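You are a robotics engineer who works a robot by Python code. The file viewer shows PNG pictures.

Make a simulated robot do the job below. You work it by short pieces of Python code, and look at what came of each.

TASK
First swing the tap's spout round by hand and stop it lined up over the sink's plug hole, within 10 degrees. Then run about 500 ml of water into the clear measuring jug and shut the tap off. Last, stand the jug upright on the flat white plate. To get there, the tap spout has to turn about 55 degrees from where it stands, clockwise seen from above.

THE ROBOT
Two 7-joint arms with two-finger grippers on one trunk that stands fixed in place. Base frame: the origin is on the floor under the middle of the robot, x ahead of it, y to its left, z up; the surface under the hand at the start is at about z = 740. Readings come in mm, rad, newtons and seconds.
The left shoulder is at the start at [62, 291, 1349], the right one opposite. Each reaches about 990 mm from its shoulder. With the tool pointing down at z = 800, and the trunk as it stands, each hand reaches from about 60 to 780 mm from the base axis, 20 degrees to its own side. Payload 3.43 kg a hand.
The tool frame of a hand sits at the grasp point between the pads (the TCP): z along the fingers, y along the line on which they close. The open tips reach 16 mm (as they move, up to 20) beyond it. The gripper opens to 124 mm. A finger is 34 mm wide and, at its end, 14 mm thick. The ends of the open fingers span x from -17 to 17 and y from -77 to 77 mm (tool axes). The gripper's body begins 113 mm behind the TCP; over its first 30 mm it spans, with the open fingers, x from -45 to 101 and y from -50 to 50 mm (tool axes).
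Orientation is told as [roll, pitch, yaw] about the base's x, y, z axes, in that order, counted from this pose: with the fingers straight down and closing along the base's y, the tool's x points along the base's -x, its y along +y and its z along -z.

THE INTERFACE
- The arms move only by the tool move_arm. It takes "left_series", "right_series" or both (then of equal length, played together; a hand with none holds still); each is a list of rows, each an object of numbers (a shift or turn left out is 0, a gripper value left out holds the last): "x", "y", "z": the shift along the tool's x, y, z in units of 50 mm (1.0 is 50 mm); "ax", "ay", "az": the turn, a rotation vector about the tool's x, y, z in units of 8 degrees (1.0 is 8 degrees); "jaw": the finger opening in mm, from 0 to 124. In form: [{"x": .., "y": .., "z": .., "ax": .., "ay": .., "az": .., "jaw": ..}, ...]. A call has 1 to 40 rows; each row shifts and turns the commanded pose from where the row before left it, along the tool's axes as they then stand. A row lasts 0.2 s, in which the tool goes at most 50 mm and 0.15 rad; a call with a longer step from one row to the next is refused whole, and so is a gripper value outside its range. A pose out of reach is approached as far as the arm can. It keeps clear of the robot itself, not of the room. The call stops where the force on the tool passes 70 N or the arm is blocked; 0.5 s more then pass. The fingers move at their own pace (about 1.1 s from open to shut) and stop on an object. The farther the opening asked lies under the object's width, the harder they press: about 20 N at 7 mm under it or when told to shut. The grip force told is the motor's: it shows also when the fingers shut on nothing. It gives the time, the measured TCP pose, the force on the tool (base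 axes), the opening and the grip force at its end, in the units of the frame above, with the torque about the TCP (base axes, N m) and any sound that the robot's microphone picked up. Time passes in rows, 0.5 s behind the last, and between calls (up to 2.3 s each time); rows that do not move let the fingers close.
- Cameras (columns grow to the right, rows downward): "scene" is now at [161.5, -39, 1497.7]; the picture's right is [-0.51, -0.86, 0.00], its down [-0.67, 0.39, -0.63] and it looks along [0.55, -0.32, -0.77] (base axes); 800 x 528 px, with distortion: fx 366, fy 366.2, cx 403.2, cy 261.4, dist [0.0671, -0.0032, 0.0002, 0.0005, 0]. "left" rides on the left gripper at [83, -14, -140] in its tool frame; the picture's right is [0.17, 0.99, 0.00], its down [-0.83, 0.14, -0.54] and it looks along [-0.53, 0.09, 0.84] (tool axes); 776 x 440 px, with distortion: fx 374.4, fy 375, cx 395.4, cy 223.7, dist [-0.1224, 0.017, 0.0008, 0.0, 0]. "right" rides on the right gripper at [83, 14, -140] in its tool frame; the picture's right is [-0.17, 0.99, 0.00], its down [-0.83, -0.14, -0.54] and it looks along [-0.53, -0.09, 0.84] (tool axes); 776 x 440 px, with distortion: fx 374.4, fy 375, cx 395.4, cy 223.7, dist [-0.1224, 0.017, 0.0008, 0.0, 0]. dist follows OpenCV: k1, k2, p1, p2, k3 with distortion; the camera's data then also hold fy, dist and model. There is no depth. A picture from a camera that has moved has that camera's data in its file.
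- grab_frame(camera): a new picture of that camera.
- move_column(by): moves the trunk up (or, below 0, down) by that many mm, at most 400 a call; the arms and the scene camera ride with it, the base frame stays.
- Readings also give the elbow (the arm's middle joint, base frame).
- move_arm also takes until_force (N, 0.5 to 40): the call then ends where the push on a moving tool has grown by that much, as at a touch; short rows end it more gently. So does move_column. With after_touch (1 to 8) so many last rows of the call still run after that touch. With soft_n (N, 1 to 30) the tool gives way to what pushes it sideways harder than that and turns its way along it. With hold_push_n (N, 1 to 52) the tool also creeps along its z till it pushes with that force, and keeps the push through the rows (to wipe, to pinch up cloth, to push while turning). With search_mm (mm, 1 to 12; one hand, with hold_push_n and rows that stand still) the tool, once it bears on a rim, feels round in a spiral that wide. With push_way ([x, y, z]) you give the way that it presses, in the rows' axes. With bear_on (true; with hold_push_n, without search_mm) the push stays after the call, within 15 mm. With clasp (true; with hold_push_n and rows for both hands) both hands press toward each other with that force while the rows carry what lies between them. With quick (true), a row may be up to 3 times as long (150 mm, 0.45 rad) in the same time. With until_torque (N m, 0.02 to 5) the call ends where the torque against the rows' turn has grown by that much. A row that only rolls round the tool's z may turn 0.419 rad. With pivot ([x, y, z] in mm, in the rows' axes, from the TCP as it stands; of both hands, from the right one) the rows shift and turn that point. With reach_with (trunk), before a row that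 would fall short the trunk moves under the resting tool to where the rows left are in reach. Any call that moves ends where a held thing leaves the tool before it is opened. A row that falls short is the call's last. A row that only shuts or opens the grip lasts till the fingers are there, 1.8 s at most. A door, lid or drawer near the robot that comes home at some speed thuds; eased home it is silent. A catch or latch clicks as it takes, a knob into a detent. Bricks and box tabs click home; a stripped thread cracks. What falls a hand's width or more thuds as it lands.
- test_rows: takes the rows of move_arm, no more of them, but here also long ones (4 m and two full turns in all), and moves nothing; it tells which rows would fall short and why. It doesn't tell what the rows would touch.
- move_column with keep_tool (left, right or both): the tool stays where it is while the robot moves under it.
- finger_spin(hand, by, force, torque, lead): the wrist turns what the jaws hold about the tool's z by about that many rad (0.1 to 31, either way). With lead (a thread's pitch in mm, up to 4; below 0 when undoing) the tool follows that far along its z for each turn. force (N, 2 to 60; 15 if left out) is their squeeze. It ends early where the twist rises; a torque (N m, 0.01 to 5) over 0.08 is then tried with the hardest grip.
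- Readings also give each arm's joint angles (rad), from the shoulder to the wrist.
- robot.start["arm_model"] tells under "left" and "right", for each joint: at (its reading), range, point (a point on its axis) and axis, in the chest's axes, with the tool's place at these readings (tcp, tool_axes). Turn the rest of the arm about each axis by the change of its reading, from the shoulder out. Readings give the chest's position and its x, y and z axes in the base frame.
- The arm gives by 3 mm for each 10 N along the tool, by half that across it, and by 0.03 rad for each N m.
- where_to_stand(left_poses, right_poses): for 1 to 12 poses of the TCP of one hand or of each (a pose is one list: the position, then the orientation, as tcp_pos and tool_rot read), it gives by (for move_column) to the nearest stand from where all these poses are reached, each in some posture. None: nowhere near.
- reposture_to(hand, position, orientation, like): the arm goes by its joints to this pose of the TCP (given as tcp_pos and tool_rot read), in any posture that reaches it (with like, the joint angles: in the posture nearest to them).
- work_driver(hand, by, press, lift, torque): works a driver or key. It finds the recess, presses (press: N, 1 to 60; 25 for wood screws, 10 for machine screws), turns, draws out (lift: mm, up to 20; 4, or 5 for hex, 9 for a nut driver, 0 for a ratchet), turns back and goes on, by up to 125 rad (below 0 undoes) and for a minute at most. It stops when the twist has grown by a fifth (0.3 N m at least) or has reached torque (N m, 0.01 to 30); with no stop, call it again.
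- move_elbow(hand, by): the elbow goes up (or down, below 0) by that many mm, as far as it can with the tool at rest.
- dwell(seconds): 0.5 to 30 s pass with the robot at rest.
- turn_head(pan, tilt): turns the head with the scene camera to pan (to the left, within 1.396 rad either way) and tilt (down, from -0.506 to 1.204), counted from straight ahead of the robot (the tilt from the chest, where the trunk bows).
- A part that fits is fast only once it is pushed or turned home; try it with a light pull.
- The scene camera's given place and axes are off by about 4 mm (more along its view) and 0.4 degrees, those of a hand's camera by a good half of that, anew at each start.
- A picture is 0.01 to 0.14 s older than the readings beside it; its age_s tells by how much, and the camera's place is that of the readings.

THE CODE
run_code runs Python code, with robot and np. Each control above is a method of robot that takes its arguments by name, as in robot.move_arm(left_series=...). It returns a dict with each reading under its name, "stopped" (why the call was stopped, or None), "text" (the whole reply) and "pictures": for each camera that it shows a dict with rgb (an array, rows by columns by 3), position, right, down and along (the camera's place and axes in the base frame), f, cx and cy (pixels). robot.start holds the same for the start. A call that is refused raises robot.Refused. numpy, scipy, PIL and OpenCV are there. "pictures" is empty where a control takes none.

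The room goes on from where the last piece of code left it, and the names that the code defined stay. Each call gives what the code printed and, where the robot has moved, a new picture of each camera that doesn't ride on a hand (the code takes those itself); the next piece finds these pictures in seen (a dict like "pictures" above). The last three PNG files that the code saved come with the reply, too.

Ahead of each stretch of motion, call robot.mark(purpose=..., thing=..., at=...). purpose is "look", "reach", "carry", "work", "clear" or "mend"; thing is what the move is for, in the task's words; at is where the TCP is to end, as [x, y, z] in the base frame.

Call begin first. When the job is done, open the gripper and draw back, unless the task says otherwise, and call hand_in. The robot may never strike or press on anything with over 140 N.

Request:
begin()

```text
The code runs in /workdir/runs/start0.
clock: 0.0
left_tcp_pos: [351.4, -41.4, 1385.3]
left_tool_rot: [-0.001, -0.001, 0.002]
left_ft_force: [0.1, 0.0, -0.9]
left_ft_torque: [0.03, -0.03, 0.02]
left_width: 123.8
left_finger_force: 0.2
left_joint angles: [2.941, -0.038, -1.574, 1.604, -1.459, 0.967, -3.011]
left_elbow: [280.6, 243.0, 1665.3]
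right_tcp_pos: [445.9, -489.6, 1305.7]
right_tool_rot: [0.0, 0.0, 0.0]
right_ft_force: [0.5, 0.3, -0.7]
right_ft_torque: [-0.02, 0.01, -0.01]
right_width: 124.0
right_finger_force: 0.0
right_joint angles: [0.173, 2.396, 0.38, 1.833, -1.365, 0.78, 2.176]
right_elbow: [157.3, -542.2, 1626.4]
trunk travel left (down, up): [-500.0, 91.0]
chest position: [44.8, -0.1, 1356.5]
chest axes: [[0.9226, 0.0002, -0.3857], [-0.0002, 1.0, 0.0], [0.3857, 0.0001, 0.9226]]
head pan, tilt: [-0.531, 0.887]
at 0 s; pictures: scene
```

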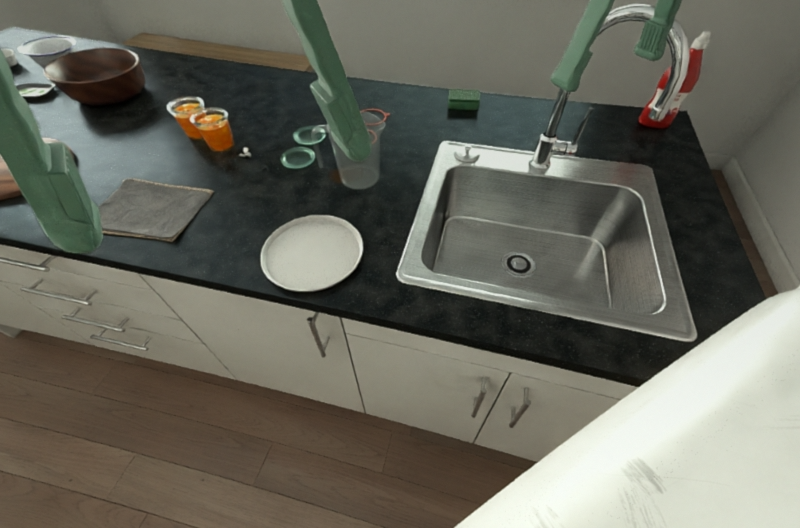

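```python
from PIL import Image
import cv2, json
print(robot.start.keys())
print(robot.start['arm_model'])
def save(p,name,scale=1,crop=None):
    im=Image.fromarray(p['rgb'])
    if crop: im=im.crop(crop)
    if scale!=1: im=im.resize((int(im.width*scale),int(im.height*scale)),Image.LANCZOS)
    im.save(name)
S0=robot.grab_frame(camera='scene')['pictures']['scene']
L0=robot.grab_frame(camera='left')['pictures']['left']
R0=robot.grab_frame(camera='right')['pictures']['right']
for p in (S0,L0,R0): print({k:v for k,v in p.items() if k!='rgb'})
save(S0,'s0.png',2);save(L0,'l0.png',2);save(R0,'r0.png',2)
```

```text
dict_keys(['stopped', 'text', 'clock', 'left_tcp_pos', 'left_tool_rot', 'left_ft_force', 'left_ft_torque', 'left_width', 'left_finger_force', 'left_joint angles', 'left_elbow', 'right_tcp_pos', 'right_tool_rot', 'right_ft_force', 'right_ft_torque', 'right_width', 'right_finger_force', 'right_joint angles', 'right_elbow', 'trunk travel left (down, up)', 'chest position', 'chest axes', 'head pan, tilt', 'pictures', 'arm_model'])
{'left': {'at': [2.94018, -0.0384, -1.57376, 1.60361, -1.45997, 0.96761, -3.00999], 'range': [[-1.15192, 2.96706], [-0.40143, 2.56563], [-2.56563, 2.56563], [0.03491, 2.51327], [-1.46608, 1.46608], [-2.00713, 2.00713], [-3.00197, 3.00197]], 'point': [[20.0, 216.0, 0.0], [20.0, 291.0, 0.0], [43.1, 286.5, 113.0], [96.8, 244.1, 375.5], [100.0, -32.4, 387.5], [178.1, -41.1, 371.0], [199.4, -41.2, 320.3]], 'axis': [[0.0, -1.0, 0.0], [-0.9798, 0.0, 0.2], [-0.1999, 0.0385, -0.9791], [0.9798, 0.0029, -0.1999], [-0.1996, 0.0713, -0.9773], [0.1197, 0.9917, 0.0479], [-0.3872, 0.0023, 0.922]], 'slides': [False, False, False, False, False, False, False], 'tcp': [273.0, -41.6, 145.1], 'tool_axes': [[-0.922, -0.0024, -0.3872], [-0.0013, 1.0, -0.003], [0.3872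, -0.0023, -0.922]]}, 'right': {'at': [0.17349, 2.39616, 0.38031, 1.8319, -1.3645, 0.77964, 2.17643], 'range': [[-1.15192, 2.96706], [-0.40143, 2.56563], [-2.56563, 2.56563], [0.03491, 2.51327], [-1.46608, 1.46608], [-2.00713, 2.00713], [-3.00197, 3.00197]], 'point': [[20.0, -216.1, 0.0], [20.0, -291.0, 0.0], [5.4, -369.3, 83.5], [-0.9, -543.2, 291.6], [242.8, -441.4, 374.5], [294.5, -487.8, 334.2], [315.7, -487.8, 283.5]], 'axis': [[0.0, -1.0, 0.0], [-0.985, 0.0, -0.1727], [-0.1269, -0.6783, 0.7237], [-0.4743, 0.6823, 0.5563], [0.1024, -0.5849, 0.8046], [0.7586, 0.5691, 0.3172], [0.3857, 0.0001, -0.9226]], 'slides': [False, False, False, False, False, False, False], 'tcp': [389.0, -487.8, 108.2], 'tool_axes': [[-0.9226, 0.0003, -0.3857], [0.0002, 1.0, 0.0002], [0.3857, 0.0001, -0.9226]]}}
{'position': array([ 161.5,  -39. , 1497.7]), 'right': array([-0.5064, -0.8623,  0.    ]), 'down': array([-0.6678,  0.3922, -0.6326]), 'along': array([ 0.5455, -0.3204, -0.7744]), 'f': 366.0, 'cx': 403.2, 'cy': 261.4, 'fy': 366.2, 'dist': array([ 0.0671, -0.0032,  0.0002,  0.0005,  0.    ]), 'model': 'radial', 'age_s': 0.113}
{'position': array([ 269.1,  -53.3, 1524.7]), 'right': array([-0.1676,  0.9858, -0.0029]), 'down': array([0.8288, 0.1425, 0.5411]), 'along': array([ 0.5339,  0.0883, -0.841 ]), 'f': 374.4, 'cx': 395.4, 'cy': 223.7, 'fy': 375.0, 'dist': array([-0.1224,  0.017 ,  0.0008,  0.    ,  0.    ]), 'model': 'radial', 'age_s': 0.097}
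{'position': array([ 360.4, -472.3, 1445.3]), 'right': array([ 1.658e-01,  9.862e-01, -3.000e-04]), 'down': array([ 0.8299, -0.1394,  0.5402]), 'along': array([ 0.5326, -0.0898, -0.8416]), 'f': 374.4, 'cx': 395.4, 'cy': 223.7, 'fy': 375.0, 'dist': array([-0.1224,  0.017 ,  0.0008,  0.    ,  0.    ]), 'model': 'radial', 'age_s': 0.106}
at 0 s; pictures: s0.png, l0.png, r0.png
```

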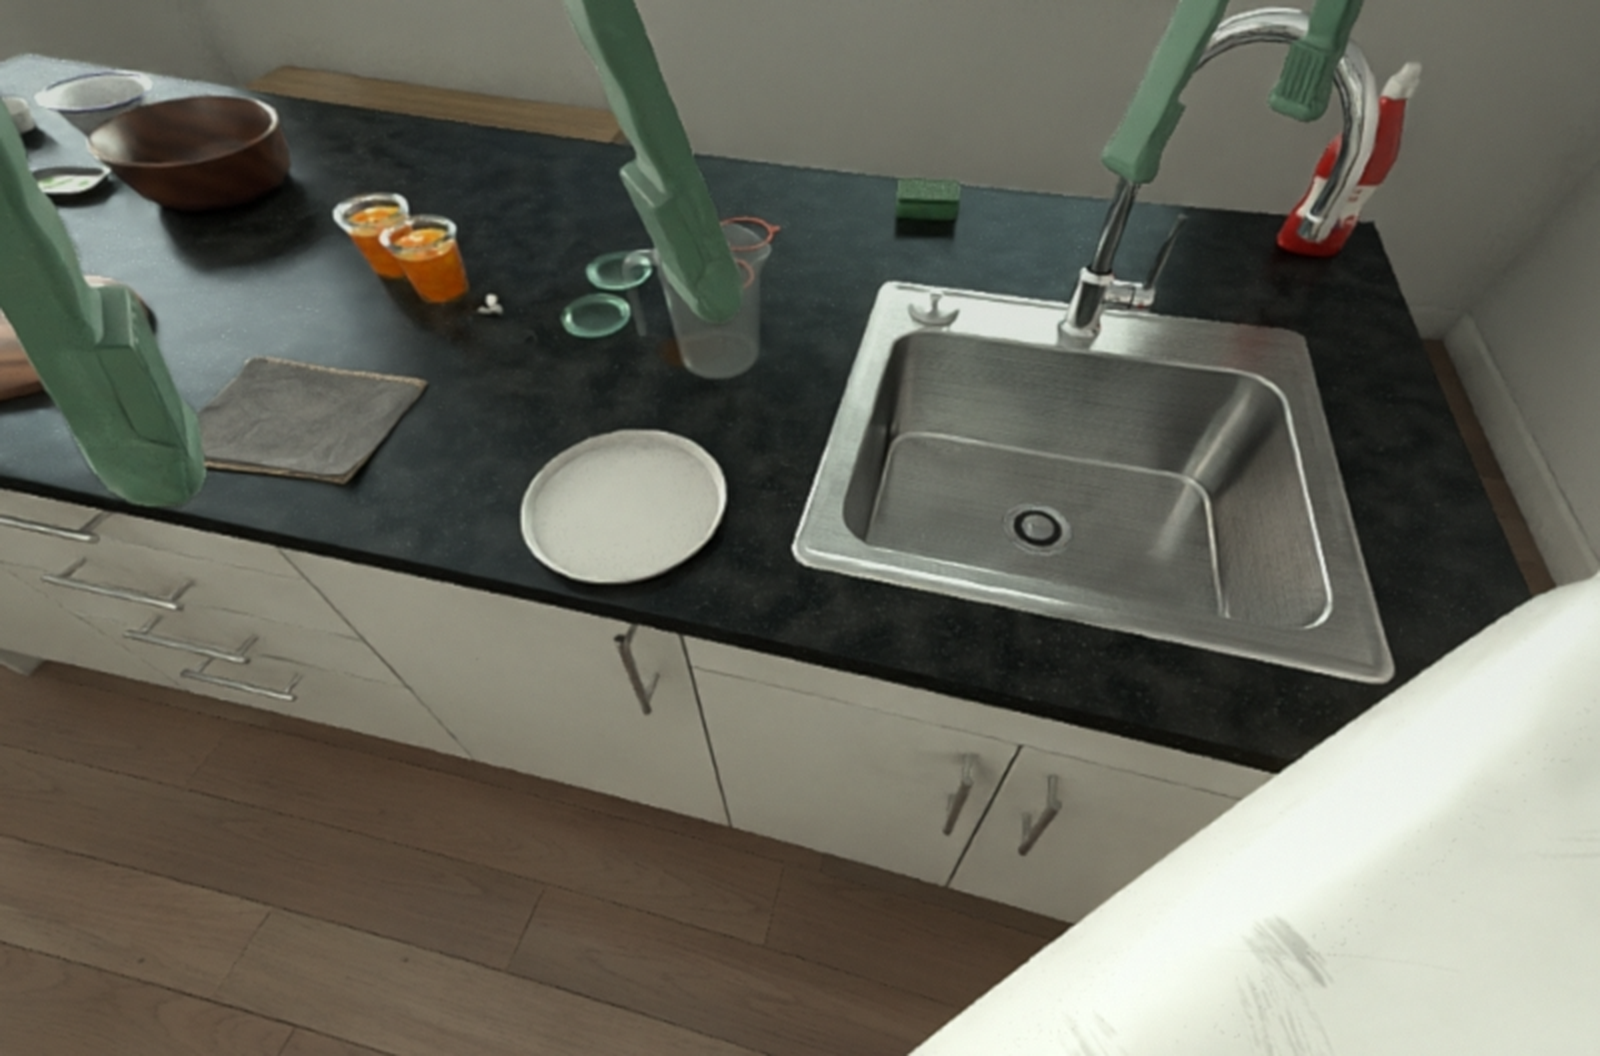

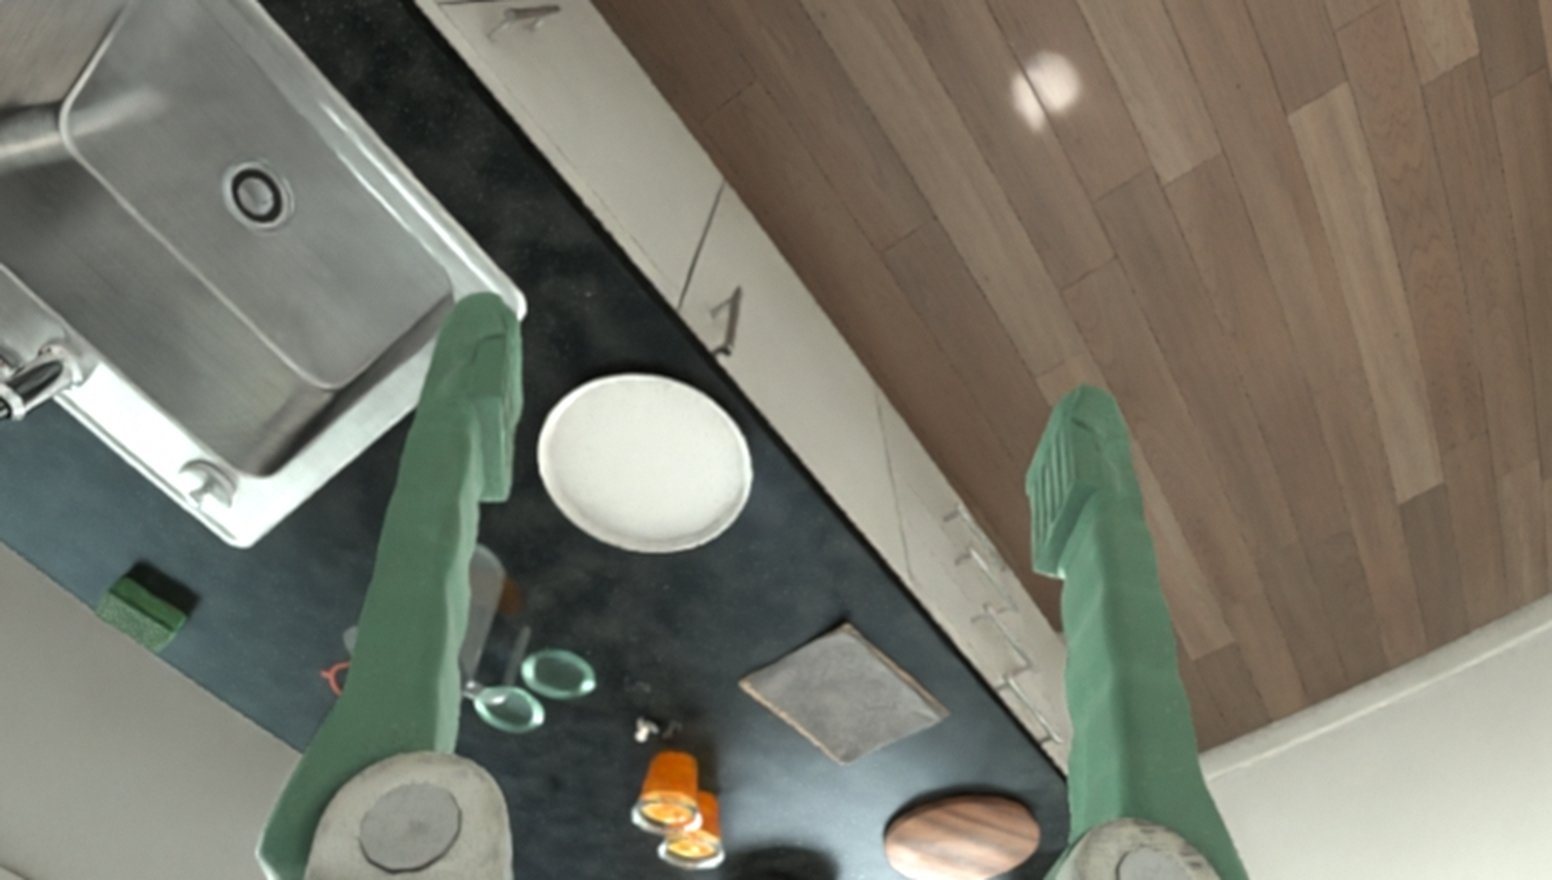

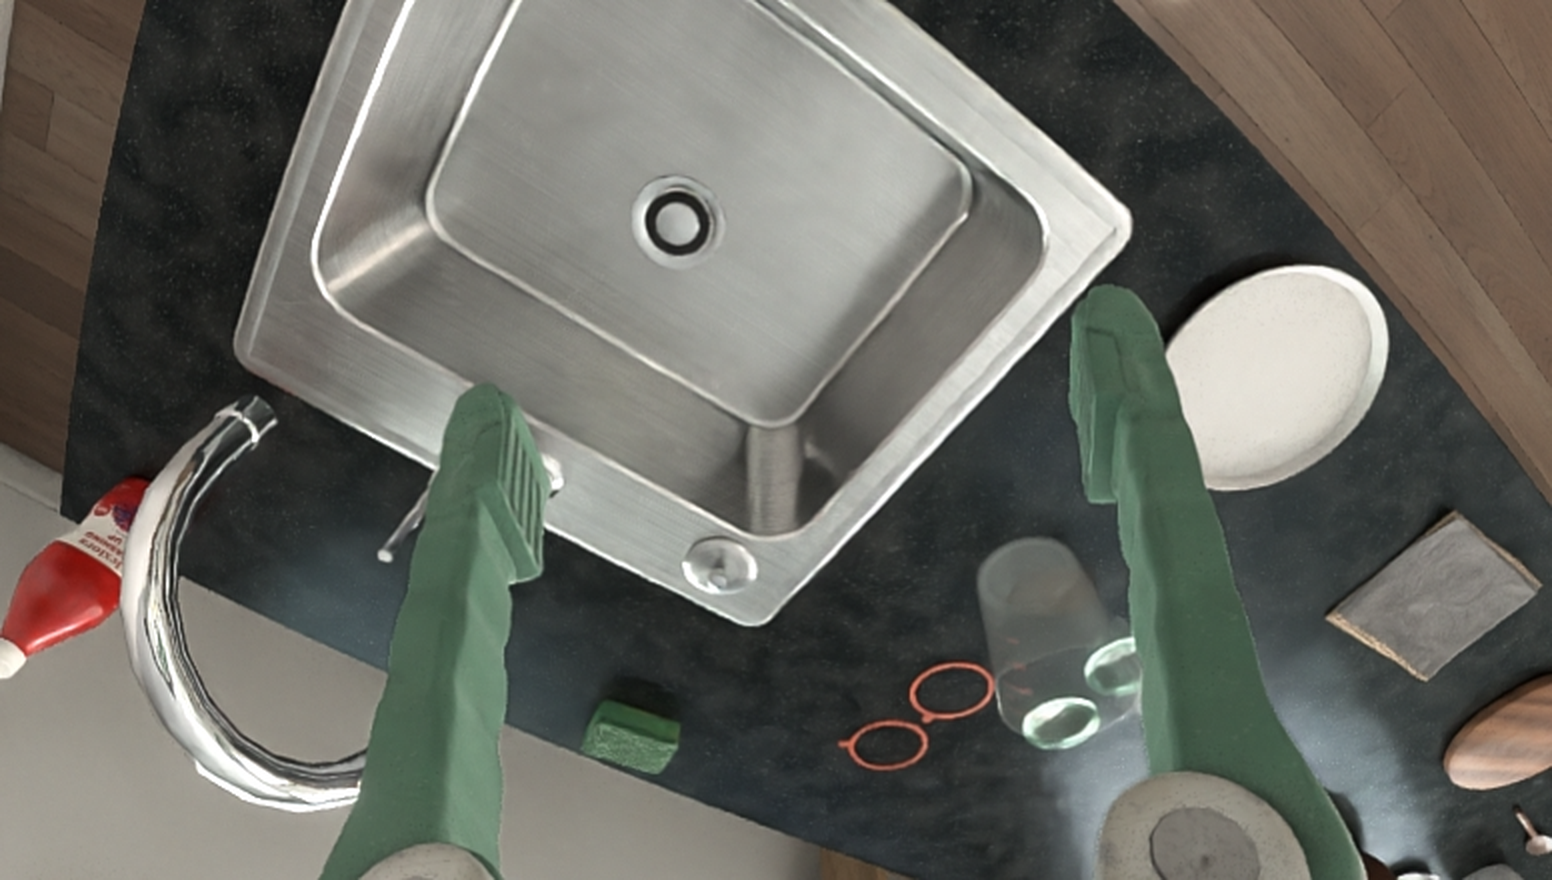

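```python
from scipy.spatial.transform import Rotation as Rot
from scipy.optimize import least_squares
np.set_printoptions(precision=3,suppress=True,linewidth=150)
def KD(p):
    return np.array([[p['f'],0,p['cx']],[0,p.get('fy',p['f']),p['cy']],[0,0,1.]]),np.array(p['dist'],float)
def CR(p):
    M=np.array([p['right'],p['down'],p['along']],float).T
    u,s,vt=np.linalg.svd(M); return u@vt
def ray(p,uv):
    K,D=KD(p)
    n=cv2.undistortPointsIter(np.array([[uv]],float),K,D,None,None,(3,100,1e-9))[0,0]
    d=CR(p)@np.array([n[0],n[1],1]); return np.array(p['position'],float),d/np.linalg.norm(d)
def proj(p,X):
    K,D=KD(p); X=np.atleast_2d(np.array(X,float))
    Xc=(X-p['position'])@CR(p)
    r=cv2.projectPoints(Xc,np.zeros(3),np.zeros(3),K,D)[0][:,0]
    return r
def onz(p,uv,z):
    o,d=ray(p,uv); return o+d*(z-o[2])/d[2]
def tri(obs):
    A=np.zeros((3,3));b=np.zeros(3)
    for p,uv in obs:
        o,d=ray(p,uv); M=np.eye(3)-np.outer(d,d); A+=M;b+=M@o
    X=np.linalg.solve(A,b)
    return X,[np.round(proj(p,X)[0]-uv,1) for p,uv in obs]
def zoom(p,name,box,s,pts=None,grid=20,gamma=1.0):
    x0,y0,x1,y1=box
    a=p['rgb'][y0:y1,x0:x1]
    if gamma!=1: a=(255*(a/255.)**gamma).astype(np.uint8)
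    im=cv2.resize(a,None,fx=s,fy=s,interpolation=cv2.INTER_CUBIC).copy()
    f=lambda u,v:(int(round((u-x0+.5)*s-.5)),int(round((v-y0+.5)*s-.5)))
    for u in range((x0//grid+1)*grid,x1,grid):
        X=f(u,0)[0]; cv2.line(im,(X,0),(X,8),(255,255,0),1); cv2.putText(im,str(u),(X-12,22),0,.4,(255,255,0),1)
    for v in range((y0//grid+1)*grid,y1,grid):
        Y=f(0,v)[1]; cv2.line(im,(0,Y),(8,Y),(255,255,0),1); cv2.putText(im,str(v),(10,Y+4),0,.4,(255,255,0),1)
    for u in range((x0//grid+1)*grid,x1,grid):
        for v in range((y0//grid+1)*grid,y1,grid):
            cv2.circle(im,f(u,v),1,(255,255,0),-1)
    if pts is not None:
        for u,v in pts:
            if abs(u)<5000 and abs(v)<5000: cv2.circle(im,f(u,v),1,(255,0,255),-1)
    Image.fromarray(im).save(name)
zoom(S0,'a.png',(500,0,730,200),6)
zoom(S0,'b.png',(260,80,420,210),8,gamma=.7)
zoom(R0,'c.png',(440,240,620,400),7,gamma=.8)
print('drain',tri([(S0,(518.3,263.3)),(L0,(127.7,96.7)),(R0,(338.3,111.3))]))
print('corner FL',tri([(S0,(397,276)),(L0,(262,153)),(R0,(565.5,111))]))
print('corner BL',tri([(S0,(442,141.5)),(L0,(120,273)),(R0,(377,312.5))]))
print('corner BR',tri([(S0,(650.5,166)),(R0,(118,177))]))
print('plate',tri([(S0,(311.7,252.7)),(L0,(322.3,230.5)),(R0,(635,189))]))
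print('tap tip',tri([(S0,(655,116)),(R0,(130,202))]))
print('lever tip',tri([(S0,(591,108)),(R0,(192,277))]))
print('tap base',tri([(S0,(538.5,167)),(L0,(30,181))]))
```

```text
drain (array([ 540.697, -614.375,  732.478]), [array([-1.2,  0.1]), array([-1.1, -0.8]), array([-0.2,  0. ])])
corner FL (array([ 549.052, -249.545,  910.537]), [array([-1.1,  0.4]), array([-1.4, -1.8]), array([0.4, 1.7])])
corner BL (array([ 908.814, -603.723,  901.471]), [array([-0.7, -0.7]), array([-0.2, -0.3]), array([-0.4, -0.9])])
corner BR (array([ 526.96 , -973.756,  912.713]), [array([-0.7, -0.1]), array([-0.7, -0.6])])
plate (array([ 689.742, -126.891,  919.814]), [array([-0.7, -1.7]), array([ 0.6, -1.2]), array([-0.7, -0.7])])
tap tip (array([ 493.751, -782.834, 1117.363]), [array([0.2, 0. ]), array([0.2, 0.2])])
lever tip (array([ 641.787, -809.808, 1060.757]), [array([-0.7, -0.5]), array([-0.7, -1.1])])
tap base (array([ 725.006, -821.133,  847.158]), [array([ 0.7, -0.5]), array([ 1.1, -0. ])])
at 0 s; pictures: a.png, b.png, c.png
```

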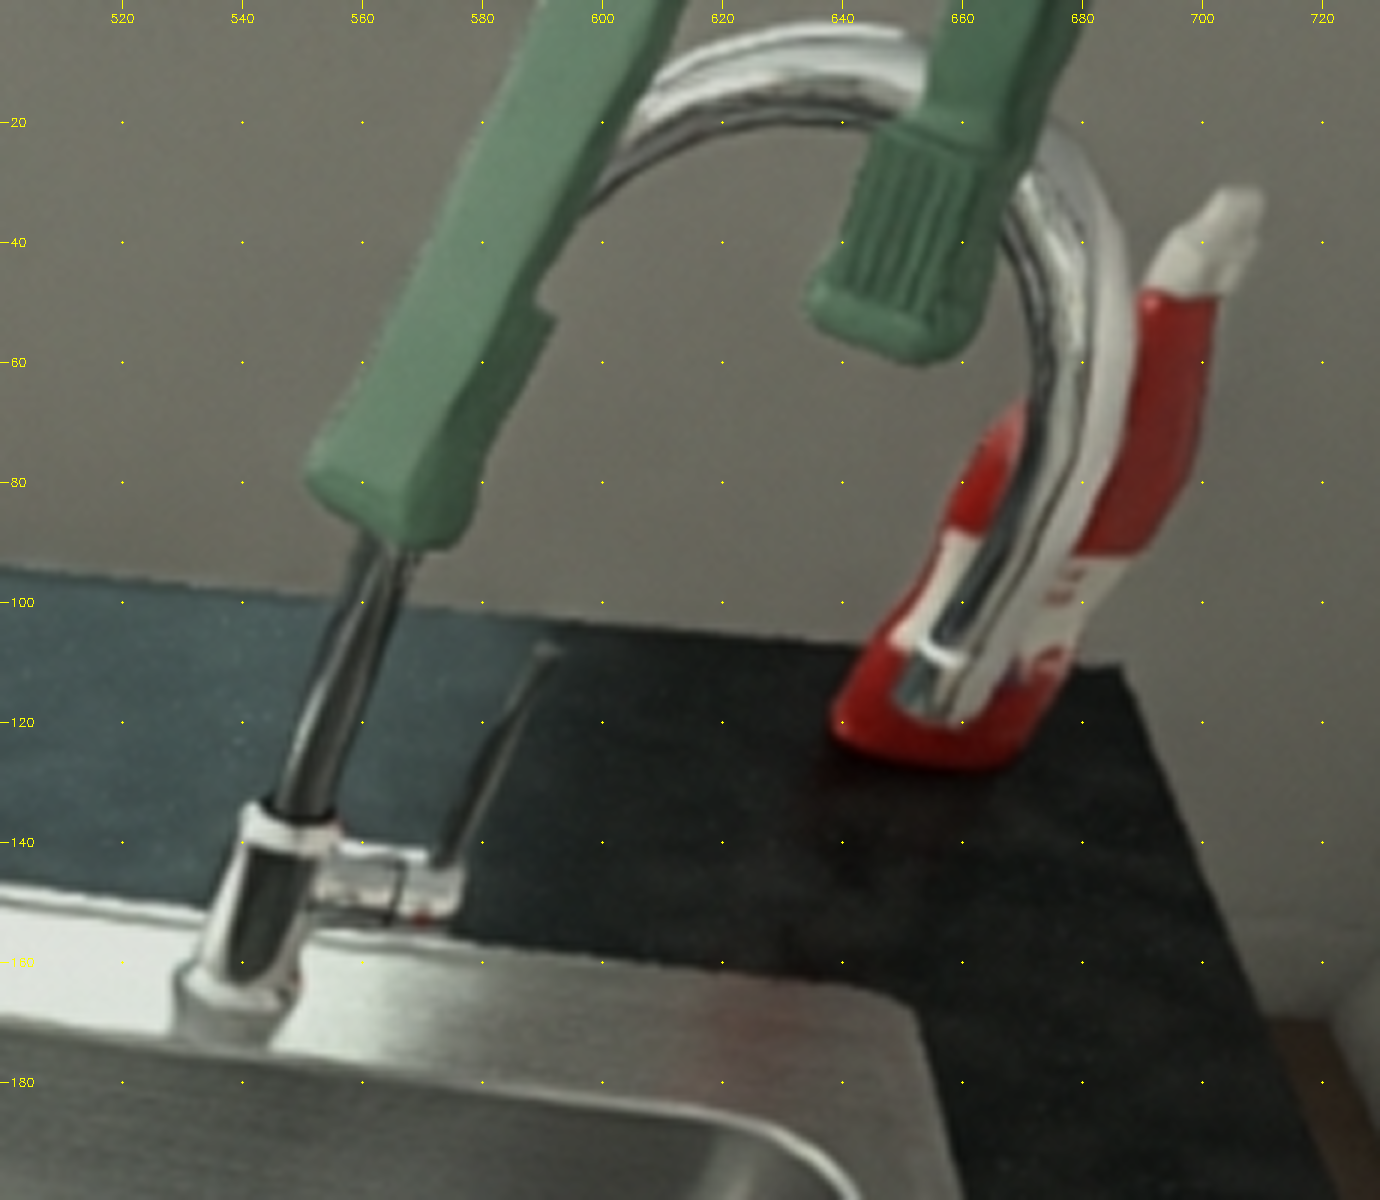

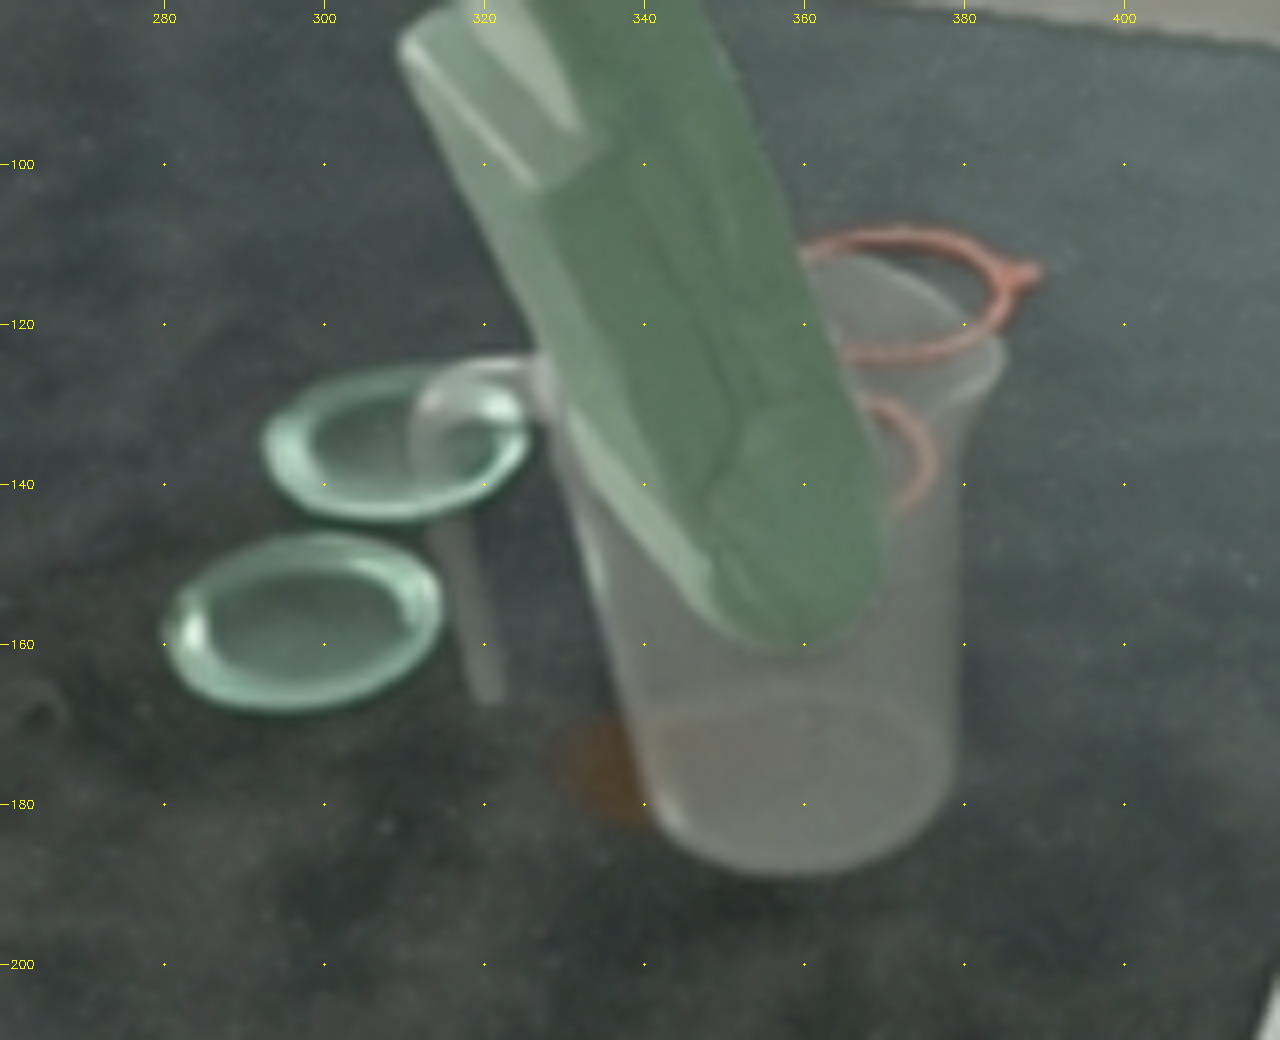

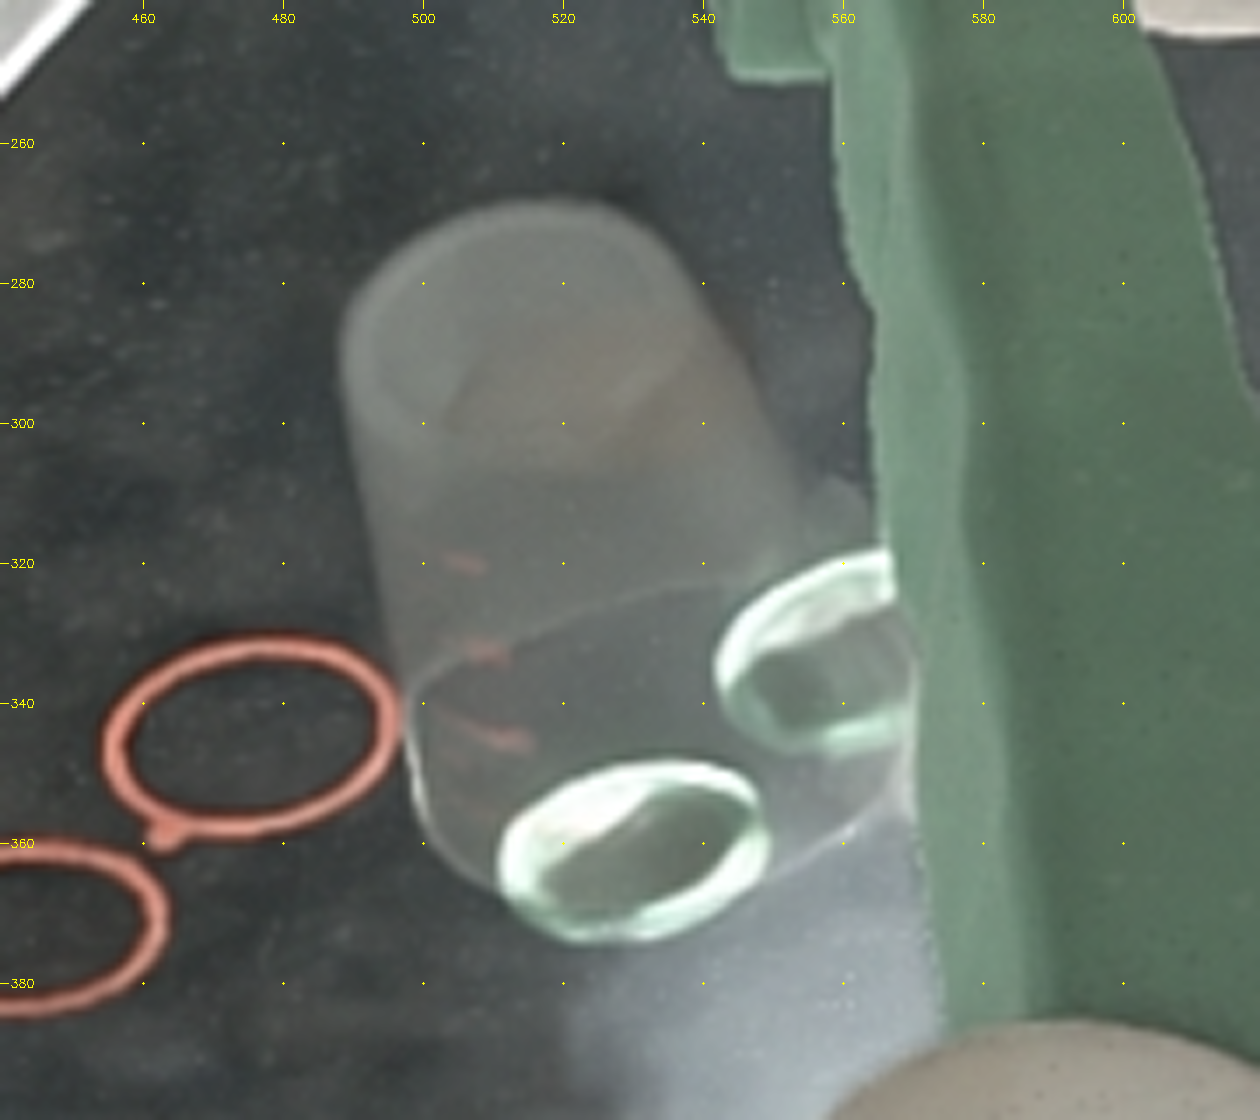

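```python
def grab(c,n=1):
    ps=[robot.grab_frame(camera=c)['pictures'][c] for i in range(n)]
    p=dict(ps[-1]); p['rgb']=np.clip(np.mean([q['rgb'].astype(float) for q in ps],0)+.5,0,255).astype(np.uint8)
    return p
a=robot.grab_frame(camera='scene'); print(a.keys(), a['text'])
print(np.abs(a['pictures']['scene']['rgb'].astype(int)-S0['rgb']).mean())
zoom(R0,'a.png',(40,170,300,420),5)
zoom(L0,'b.png',(0,130,140,290),7)
zoom(L0,'c.png',(150,250,320,400),7,gamma=.7)
```

```text
dict_keys(['stopped', 'text', 'taken', 'pictures']) taken
0.9876444128787879
at 0 s; pictures: a.png, b.png, c.png
```

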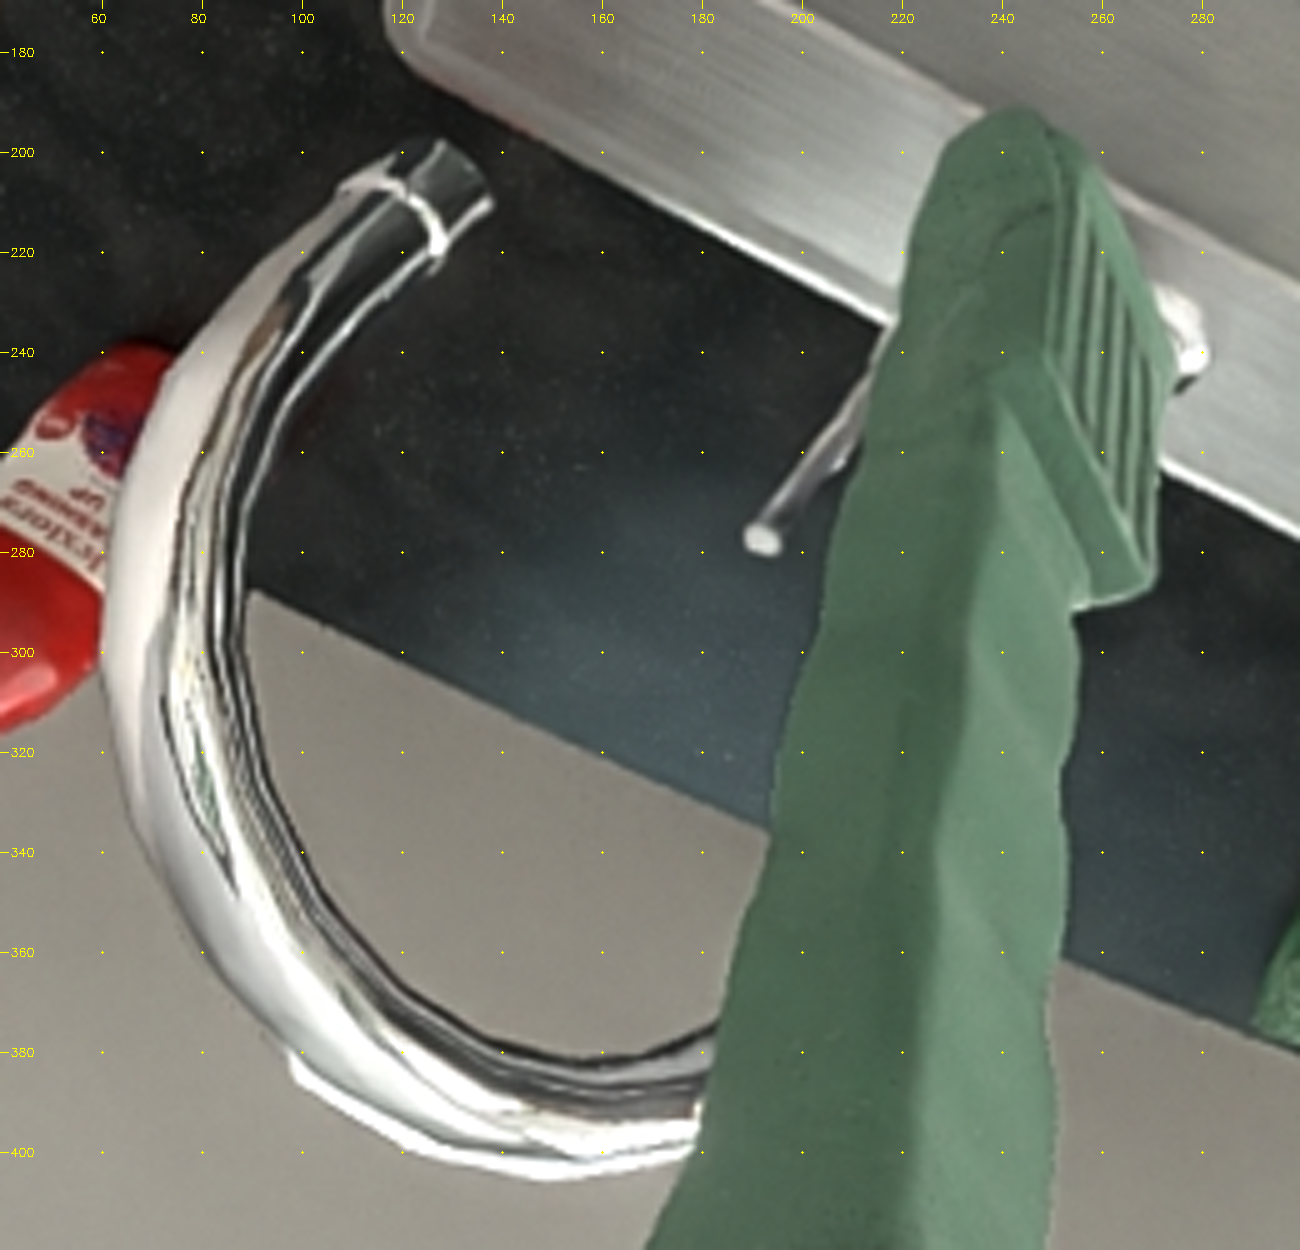

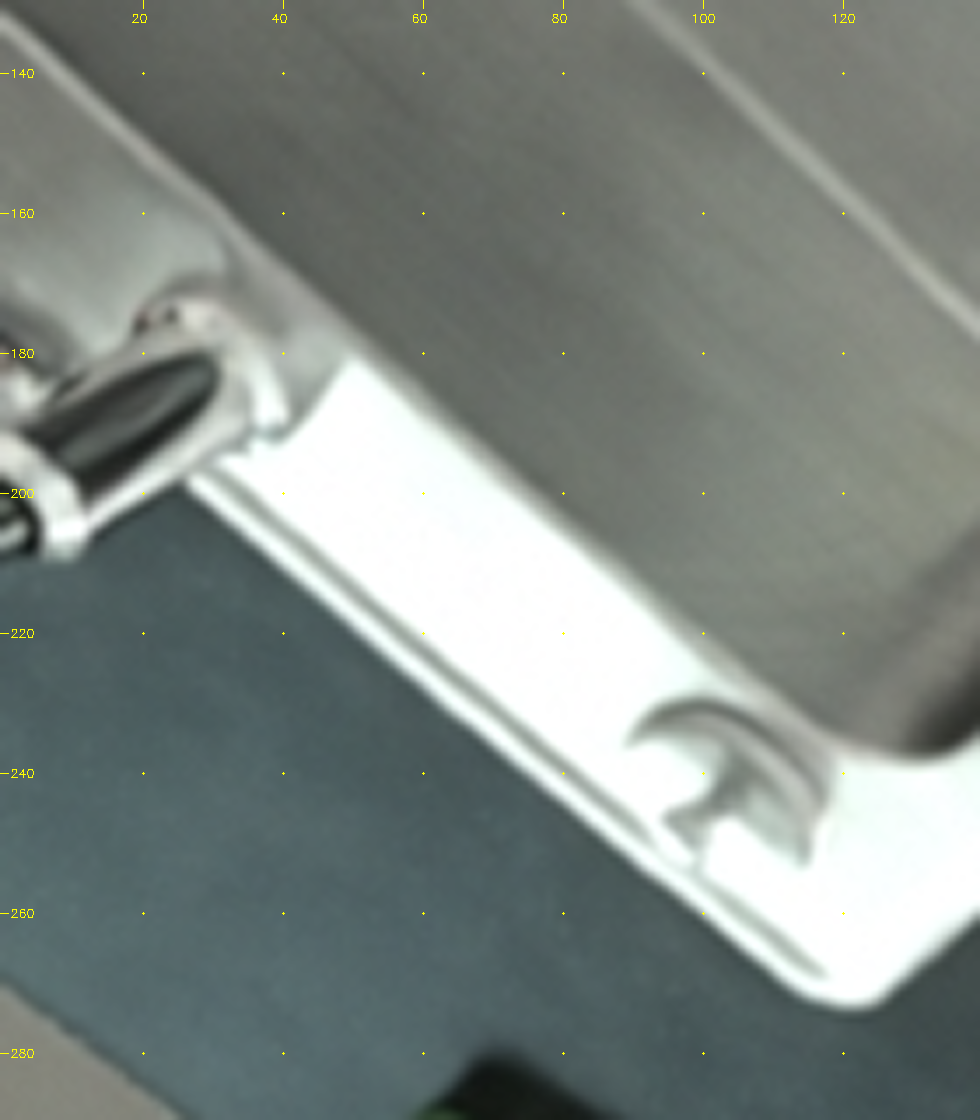

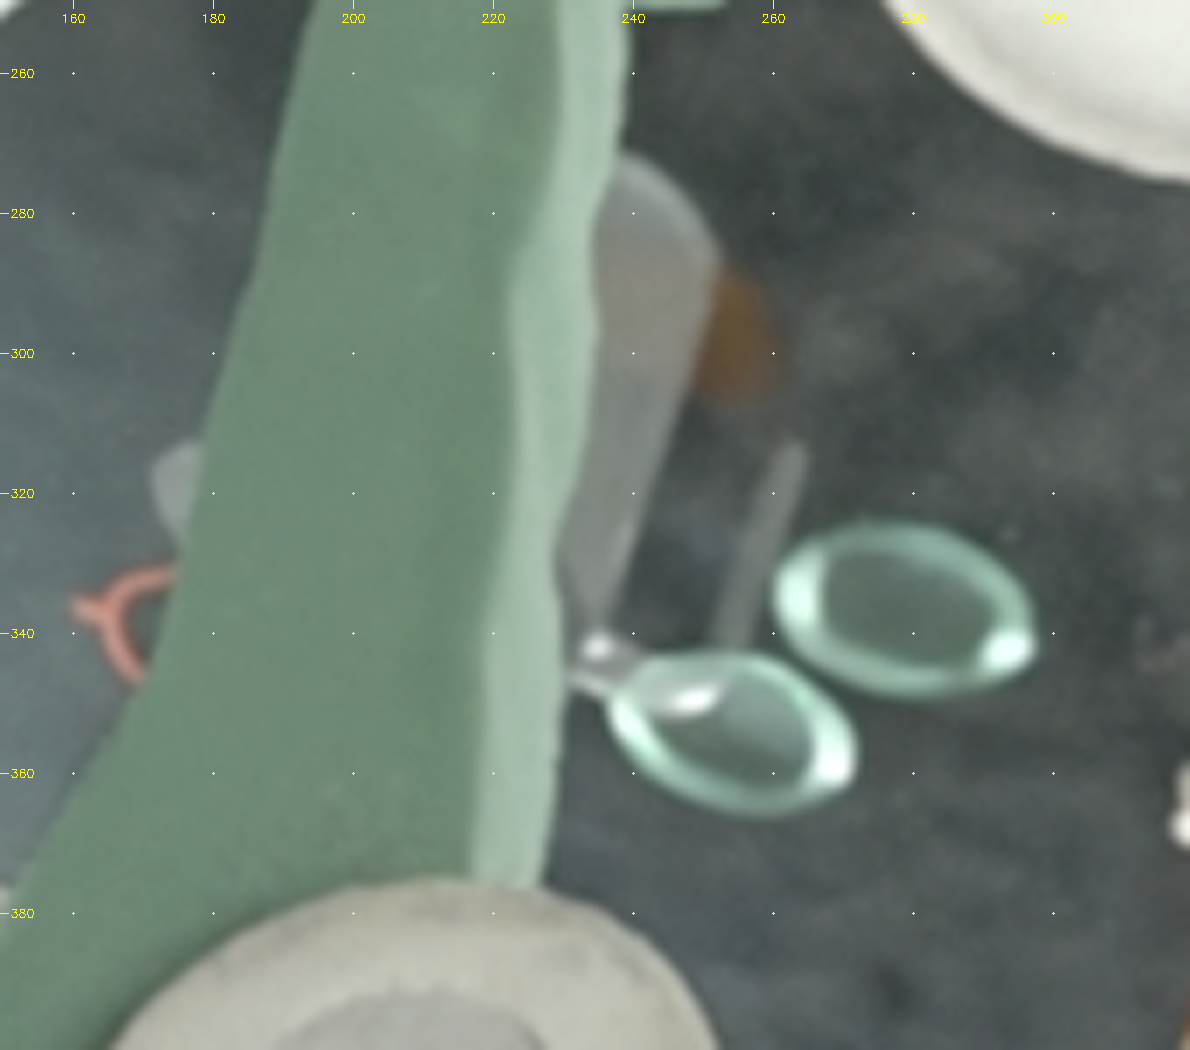

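```python
def tapline(q,n=60):
    x,y,th,R,zc,zt=q[:6]
    d=np.array([np.cos(th),np.sin(th),0]);b=np.array([x,y,0]);Z=np.array([0,0,1.])
    P=[b+Z*z for z in np.linspace(905,zc,n)]
    P+=[b+d*(R-R*np.cos(a))+Z*(zc+R*np.sin(a)) for a in np.linspace(0,np.pi,2*n)][1:]
    P+=[b+d*2*R+Z*z for z in np.linspace(zc,zt,n//3)][1:]
    return np.array(P)
def dpoly(P,uv):
    a=P[:-1];b=P[1:];ab=b-a
    t=np.clip(((uv-a)*ab).sum(1)/((ab*ab).sum(1)+1e-12),0,1)
    return np.linalg.norm(a+ab*t[:,None]-uv,axis=1).min()
cs=[(539,163),(548,137),(553.5,120),(561,100),(604,21),(620,13.5),(635,12),(650,13.5),(672,26),(678,40),(680,60),(677,80),(667.5,100),(659.5,110)]
cr=[(119,212),(100,228),(85,250),(75,280),(74.5,300),(82,338),(100,366),(120,383),(150,393),(175,390),(270,238)]
cl=[(29,183),(1,204)]
def res(q):
    P=tapline(q);r=[]
    for p,c in((S0,cs),(R0,cr),(L0,cl)):
        U=proj(p,P); r+=[dpoly(U,np.array(uv)) for uv in c]
    r+=list(proj(S0,P[-1])[0]-(656,116.5))+list(proj(R0,P[-1])[0]-(128,207))
    return r
s=least_squares(res,[700,-770,np.radians(184),100,1160,1117]);TQ=s.x
print(TQ,np.degrees(TQ[2]),np.round(s.fun,1))
print('dir to drain',np.degrees(np.arctan2(-614.4-TQ[1],540.7-TQ[0])),np.hypot(-614.4-TQ[1],540.7-TQ[0]))
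print('jug bottom',tri([(S0,(360,176.5)),(R0,(513,286))]))
print('jug handle tip',tri([(S0,(321,167)),(L0,(263,313))]))
print('jug handle root',tri([(S0,(327,126)),(L0,(232,345)),(R0,(570,352))]))
print('jug spout',tri([(S0,(384.5,125)),(L0,(172,317)),(R0,(497,340))]))
print('ring1',tri([(S0,(389,113.5)),(R0,(419.5,372)),(L0,(160,336))]))
print('lid1',tri([(S0,(297.5,157)),(L0,(279,336.5))]))
print('lid2',tri([(S0,(309,135)),(R0,(530,361)),(L0,(254.5,354))]))
def circ(c,r,n=60):
    a=np.linspace(0,2*np.pi,n);return np.array(c)+np.c_[r*np.cos(a),r*np.sin(a),0*a]
zoom(S0,'a.png',(500,0,730,200),5,proj(S0,tapline(TQ)))
```

```text
[ 691.941 -760.699    3.323   97.857 1160.31  1110.643] 190.37846966528866 [ 2.1  2.   1.6  2.   1.4  1.5  2.6  2.   0.6  0.4  0.6  1.1  2.3  0.5  0.1  0.9  1.1  0.6  0.7  1.1  1.1  1.4  1.3  1.5  3.5  0.6  2.3 -0.7 -0.4
 -1.4 -1.6]
dir to drain 135.95160468633517 210.42107413786874
jug bottom (array([ 875.999, -329.304,  908.949]), [array([-0.5, -0.7]), array([-0.4, -1. ])])
jug handle tip (array([ 974.218, -261.523,  897.463]), [array([-0.5,  0.1]), array([-0.5, -0.1])])
jug handle root (array([ 894.821, -272.226, 1058.871]), [array([-1.2, -2.7]), array([ 0.3, -0.8]), array([-1.1, -2.5])])
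jug spout (array([ 851.944, -391.476, 1048.114]), [array([-1.4, -2.5]), array([-0., -1.]), array([-1.1, -2.6])])
ring1 (array([1111.975, -542.782,  906.793]), [array([-1. , -1.3]), array([-0.5, -1.6]), array([-0.4, -0.3])])
lid1 (array([1088.455, -231.771,  869.233]), [array([-0.6,  0.2]), array([-0.7, -0.1])])
lid2 (array([1118.46 , -285.75 ,  910.411]), [array([-1.1, -1.4]), array([-0.5, -1. ]), array([-0.2, -0.9])])
at 0 s; pictures: a.png
```

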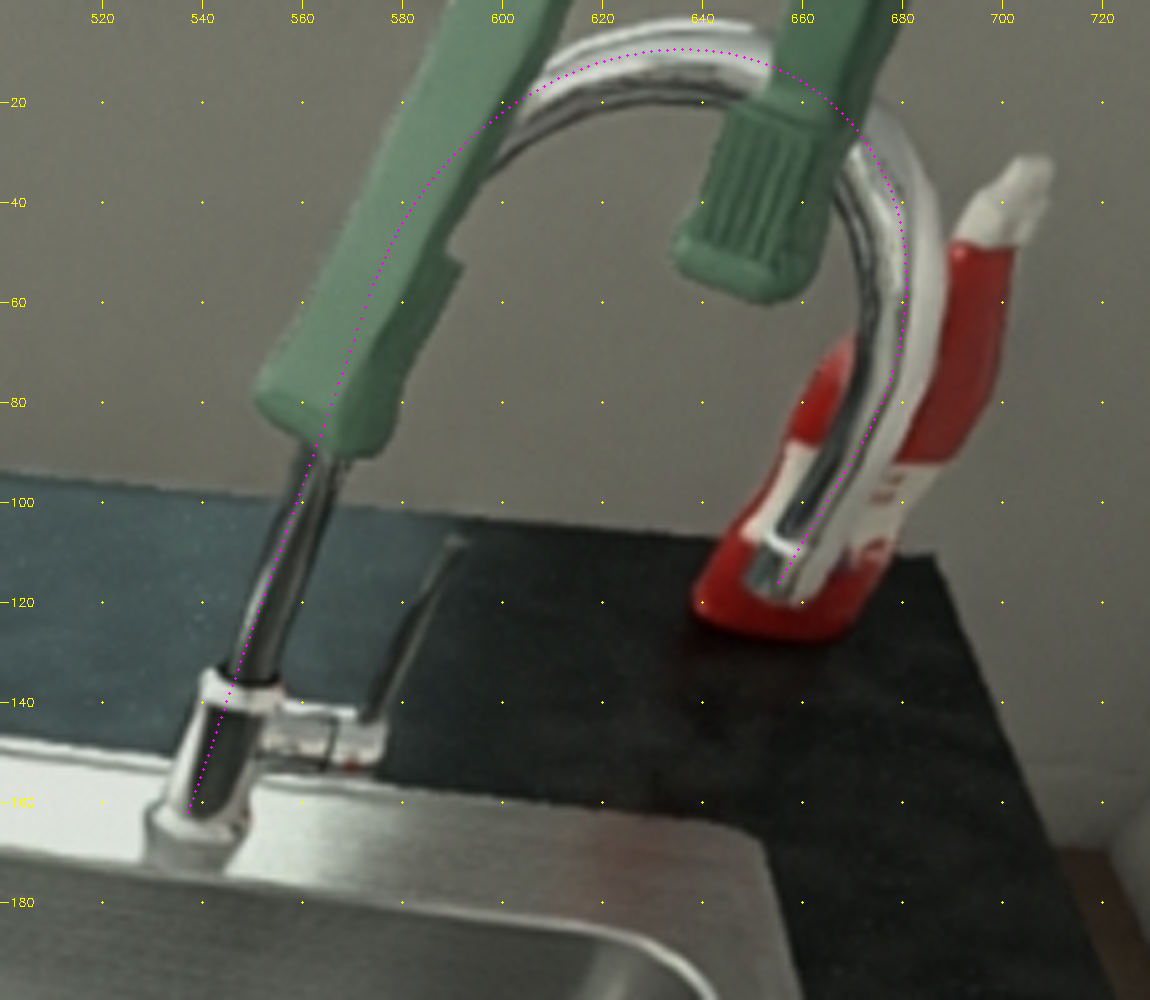

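```python
R_0=np.diag([-1.,1,-1])
def rpy2R(r): return Rot.from_euler('xyz',r).as_matrix()@R_0
def R2rpy(R): return Rot.from_matrix(R@R_0.T).as_euler('xyz')
def hv(deg): a=np.radians(deg); return np.array([np.cos(a),np.sin(a),0])
Z=np.array([0,0,1.])
def ori(head,down,roll=0):
    # fingers point along heading, 'down' degrees below level; roll 0: camera (tool +x) on top
    z=hv(head)*np.cos(np.radians(down))-Z*np.sin(np.radians(down))
    x=hv(head)*np.sin(np.radians(down))+Z*np.cos(np.radians(down))
    R=np.array([x,np.cross(z,x),z]).T
    return R@Rot.from_euler('z',roll,degrees=True).as_matrix()
def pose(p,R): return [float(v) for v in list(p)+list(R2rpy(R))]
for nm,p,hs in(('jug',(876,-329,1000),(-60,-40,-20,0,20)),('under',(551,-625,1020),(-100,-80,-60,-40))):
  for h in hs:
    for d in (0,25):
        r=robot.where_to_stand(left_poses=[pose(p,ori(h,d))]); print(nm,h,d,r['text'])
```

```text
code5:17: UserWarning: Gimbal lock detected. Setting third angle to zero since it is not possible to uniquely determine all angles.
  r=robot.where_to_stand(left_poses=[pose(p,ori(h,d))]); print(nm,h,d,r['text'])
jug -60 0 by: None
jug -60 25 by: None
jug -40 0 by: None
jug -40 25 by: None
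jug -20 0 by: None
jug -20 25 by: None
jug 0 0 by: None
jug 0 25 by: None
jug 20 0 by: None
jug 20 25 by: None
under -100 0 by: None
under -100 25 by: None
under -80 0 by: None
under -80 25 by: None
under -60 0 by: None
under -60 25 by: None
under -40 0 by: None
under -40 25 by: None
at 0 s; pictures: scene
```

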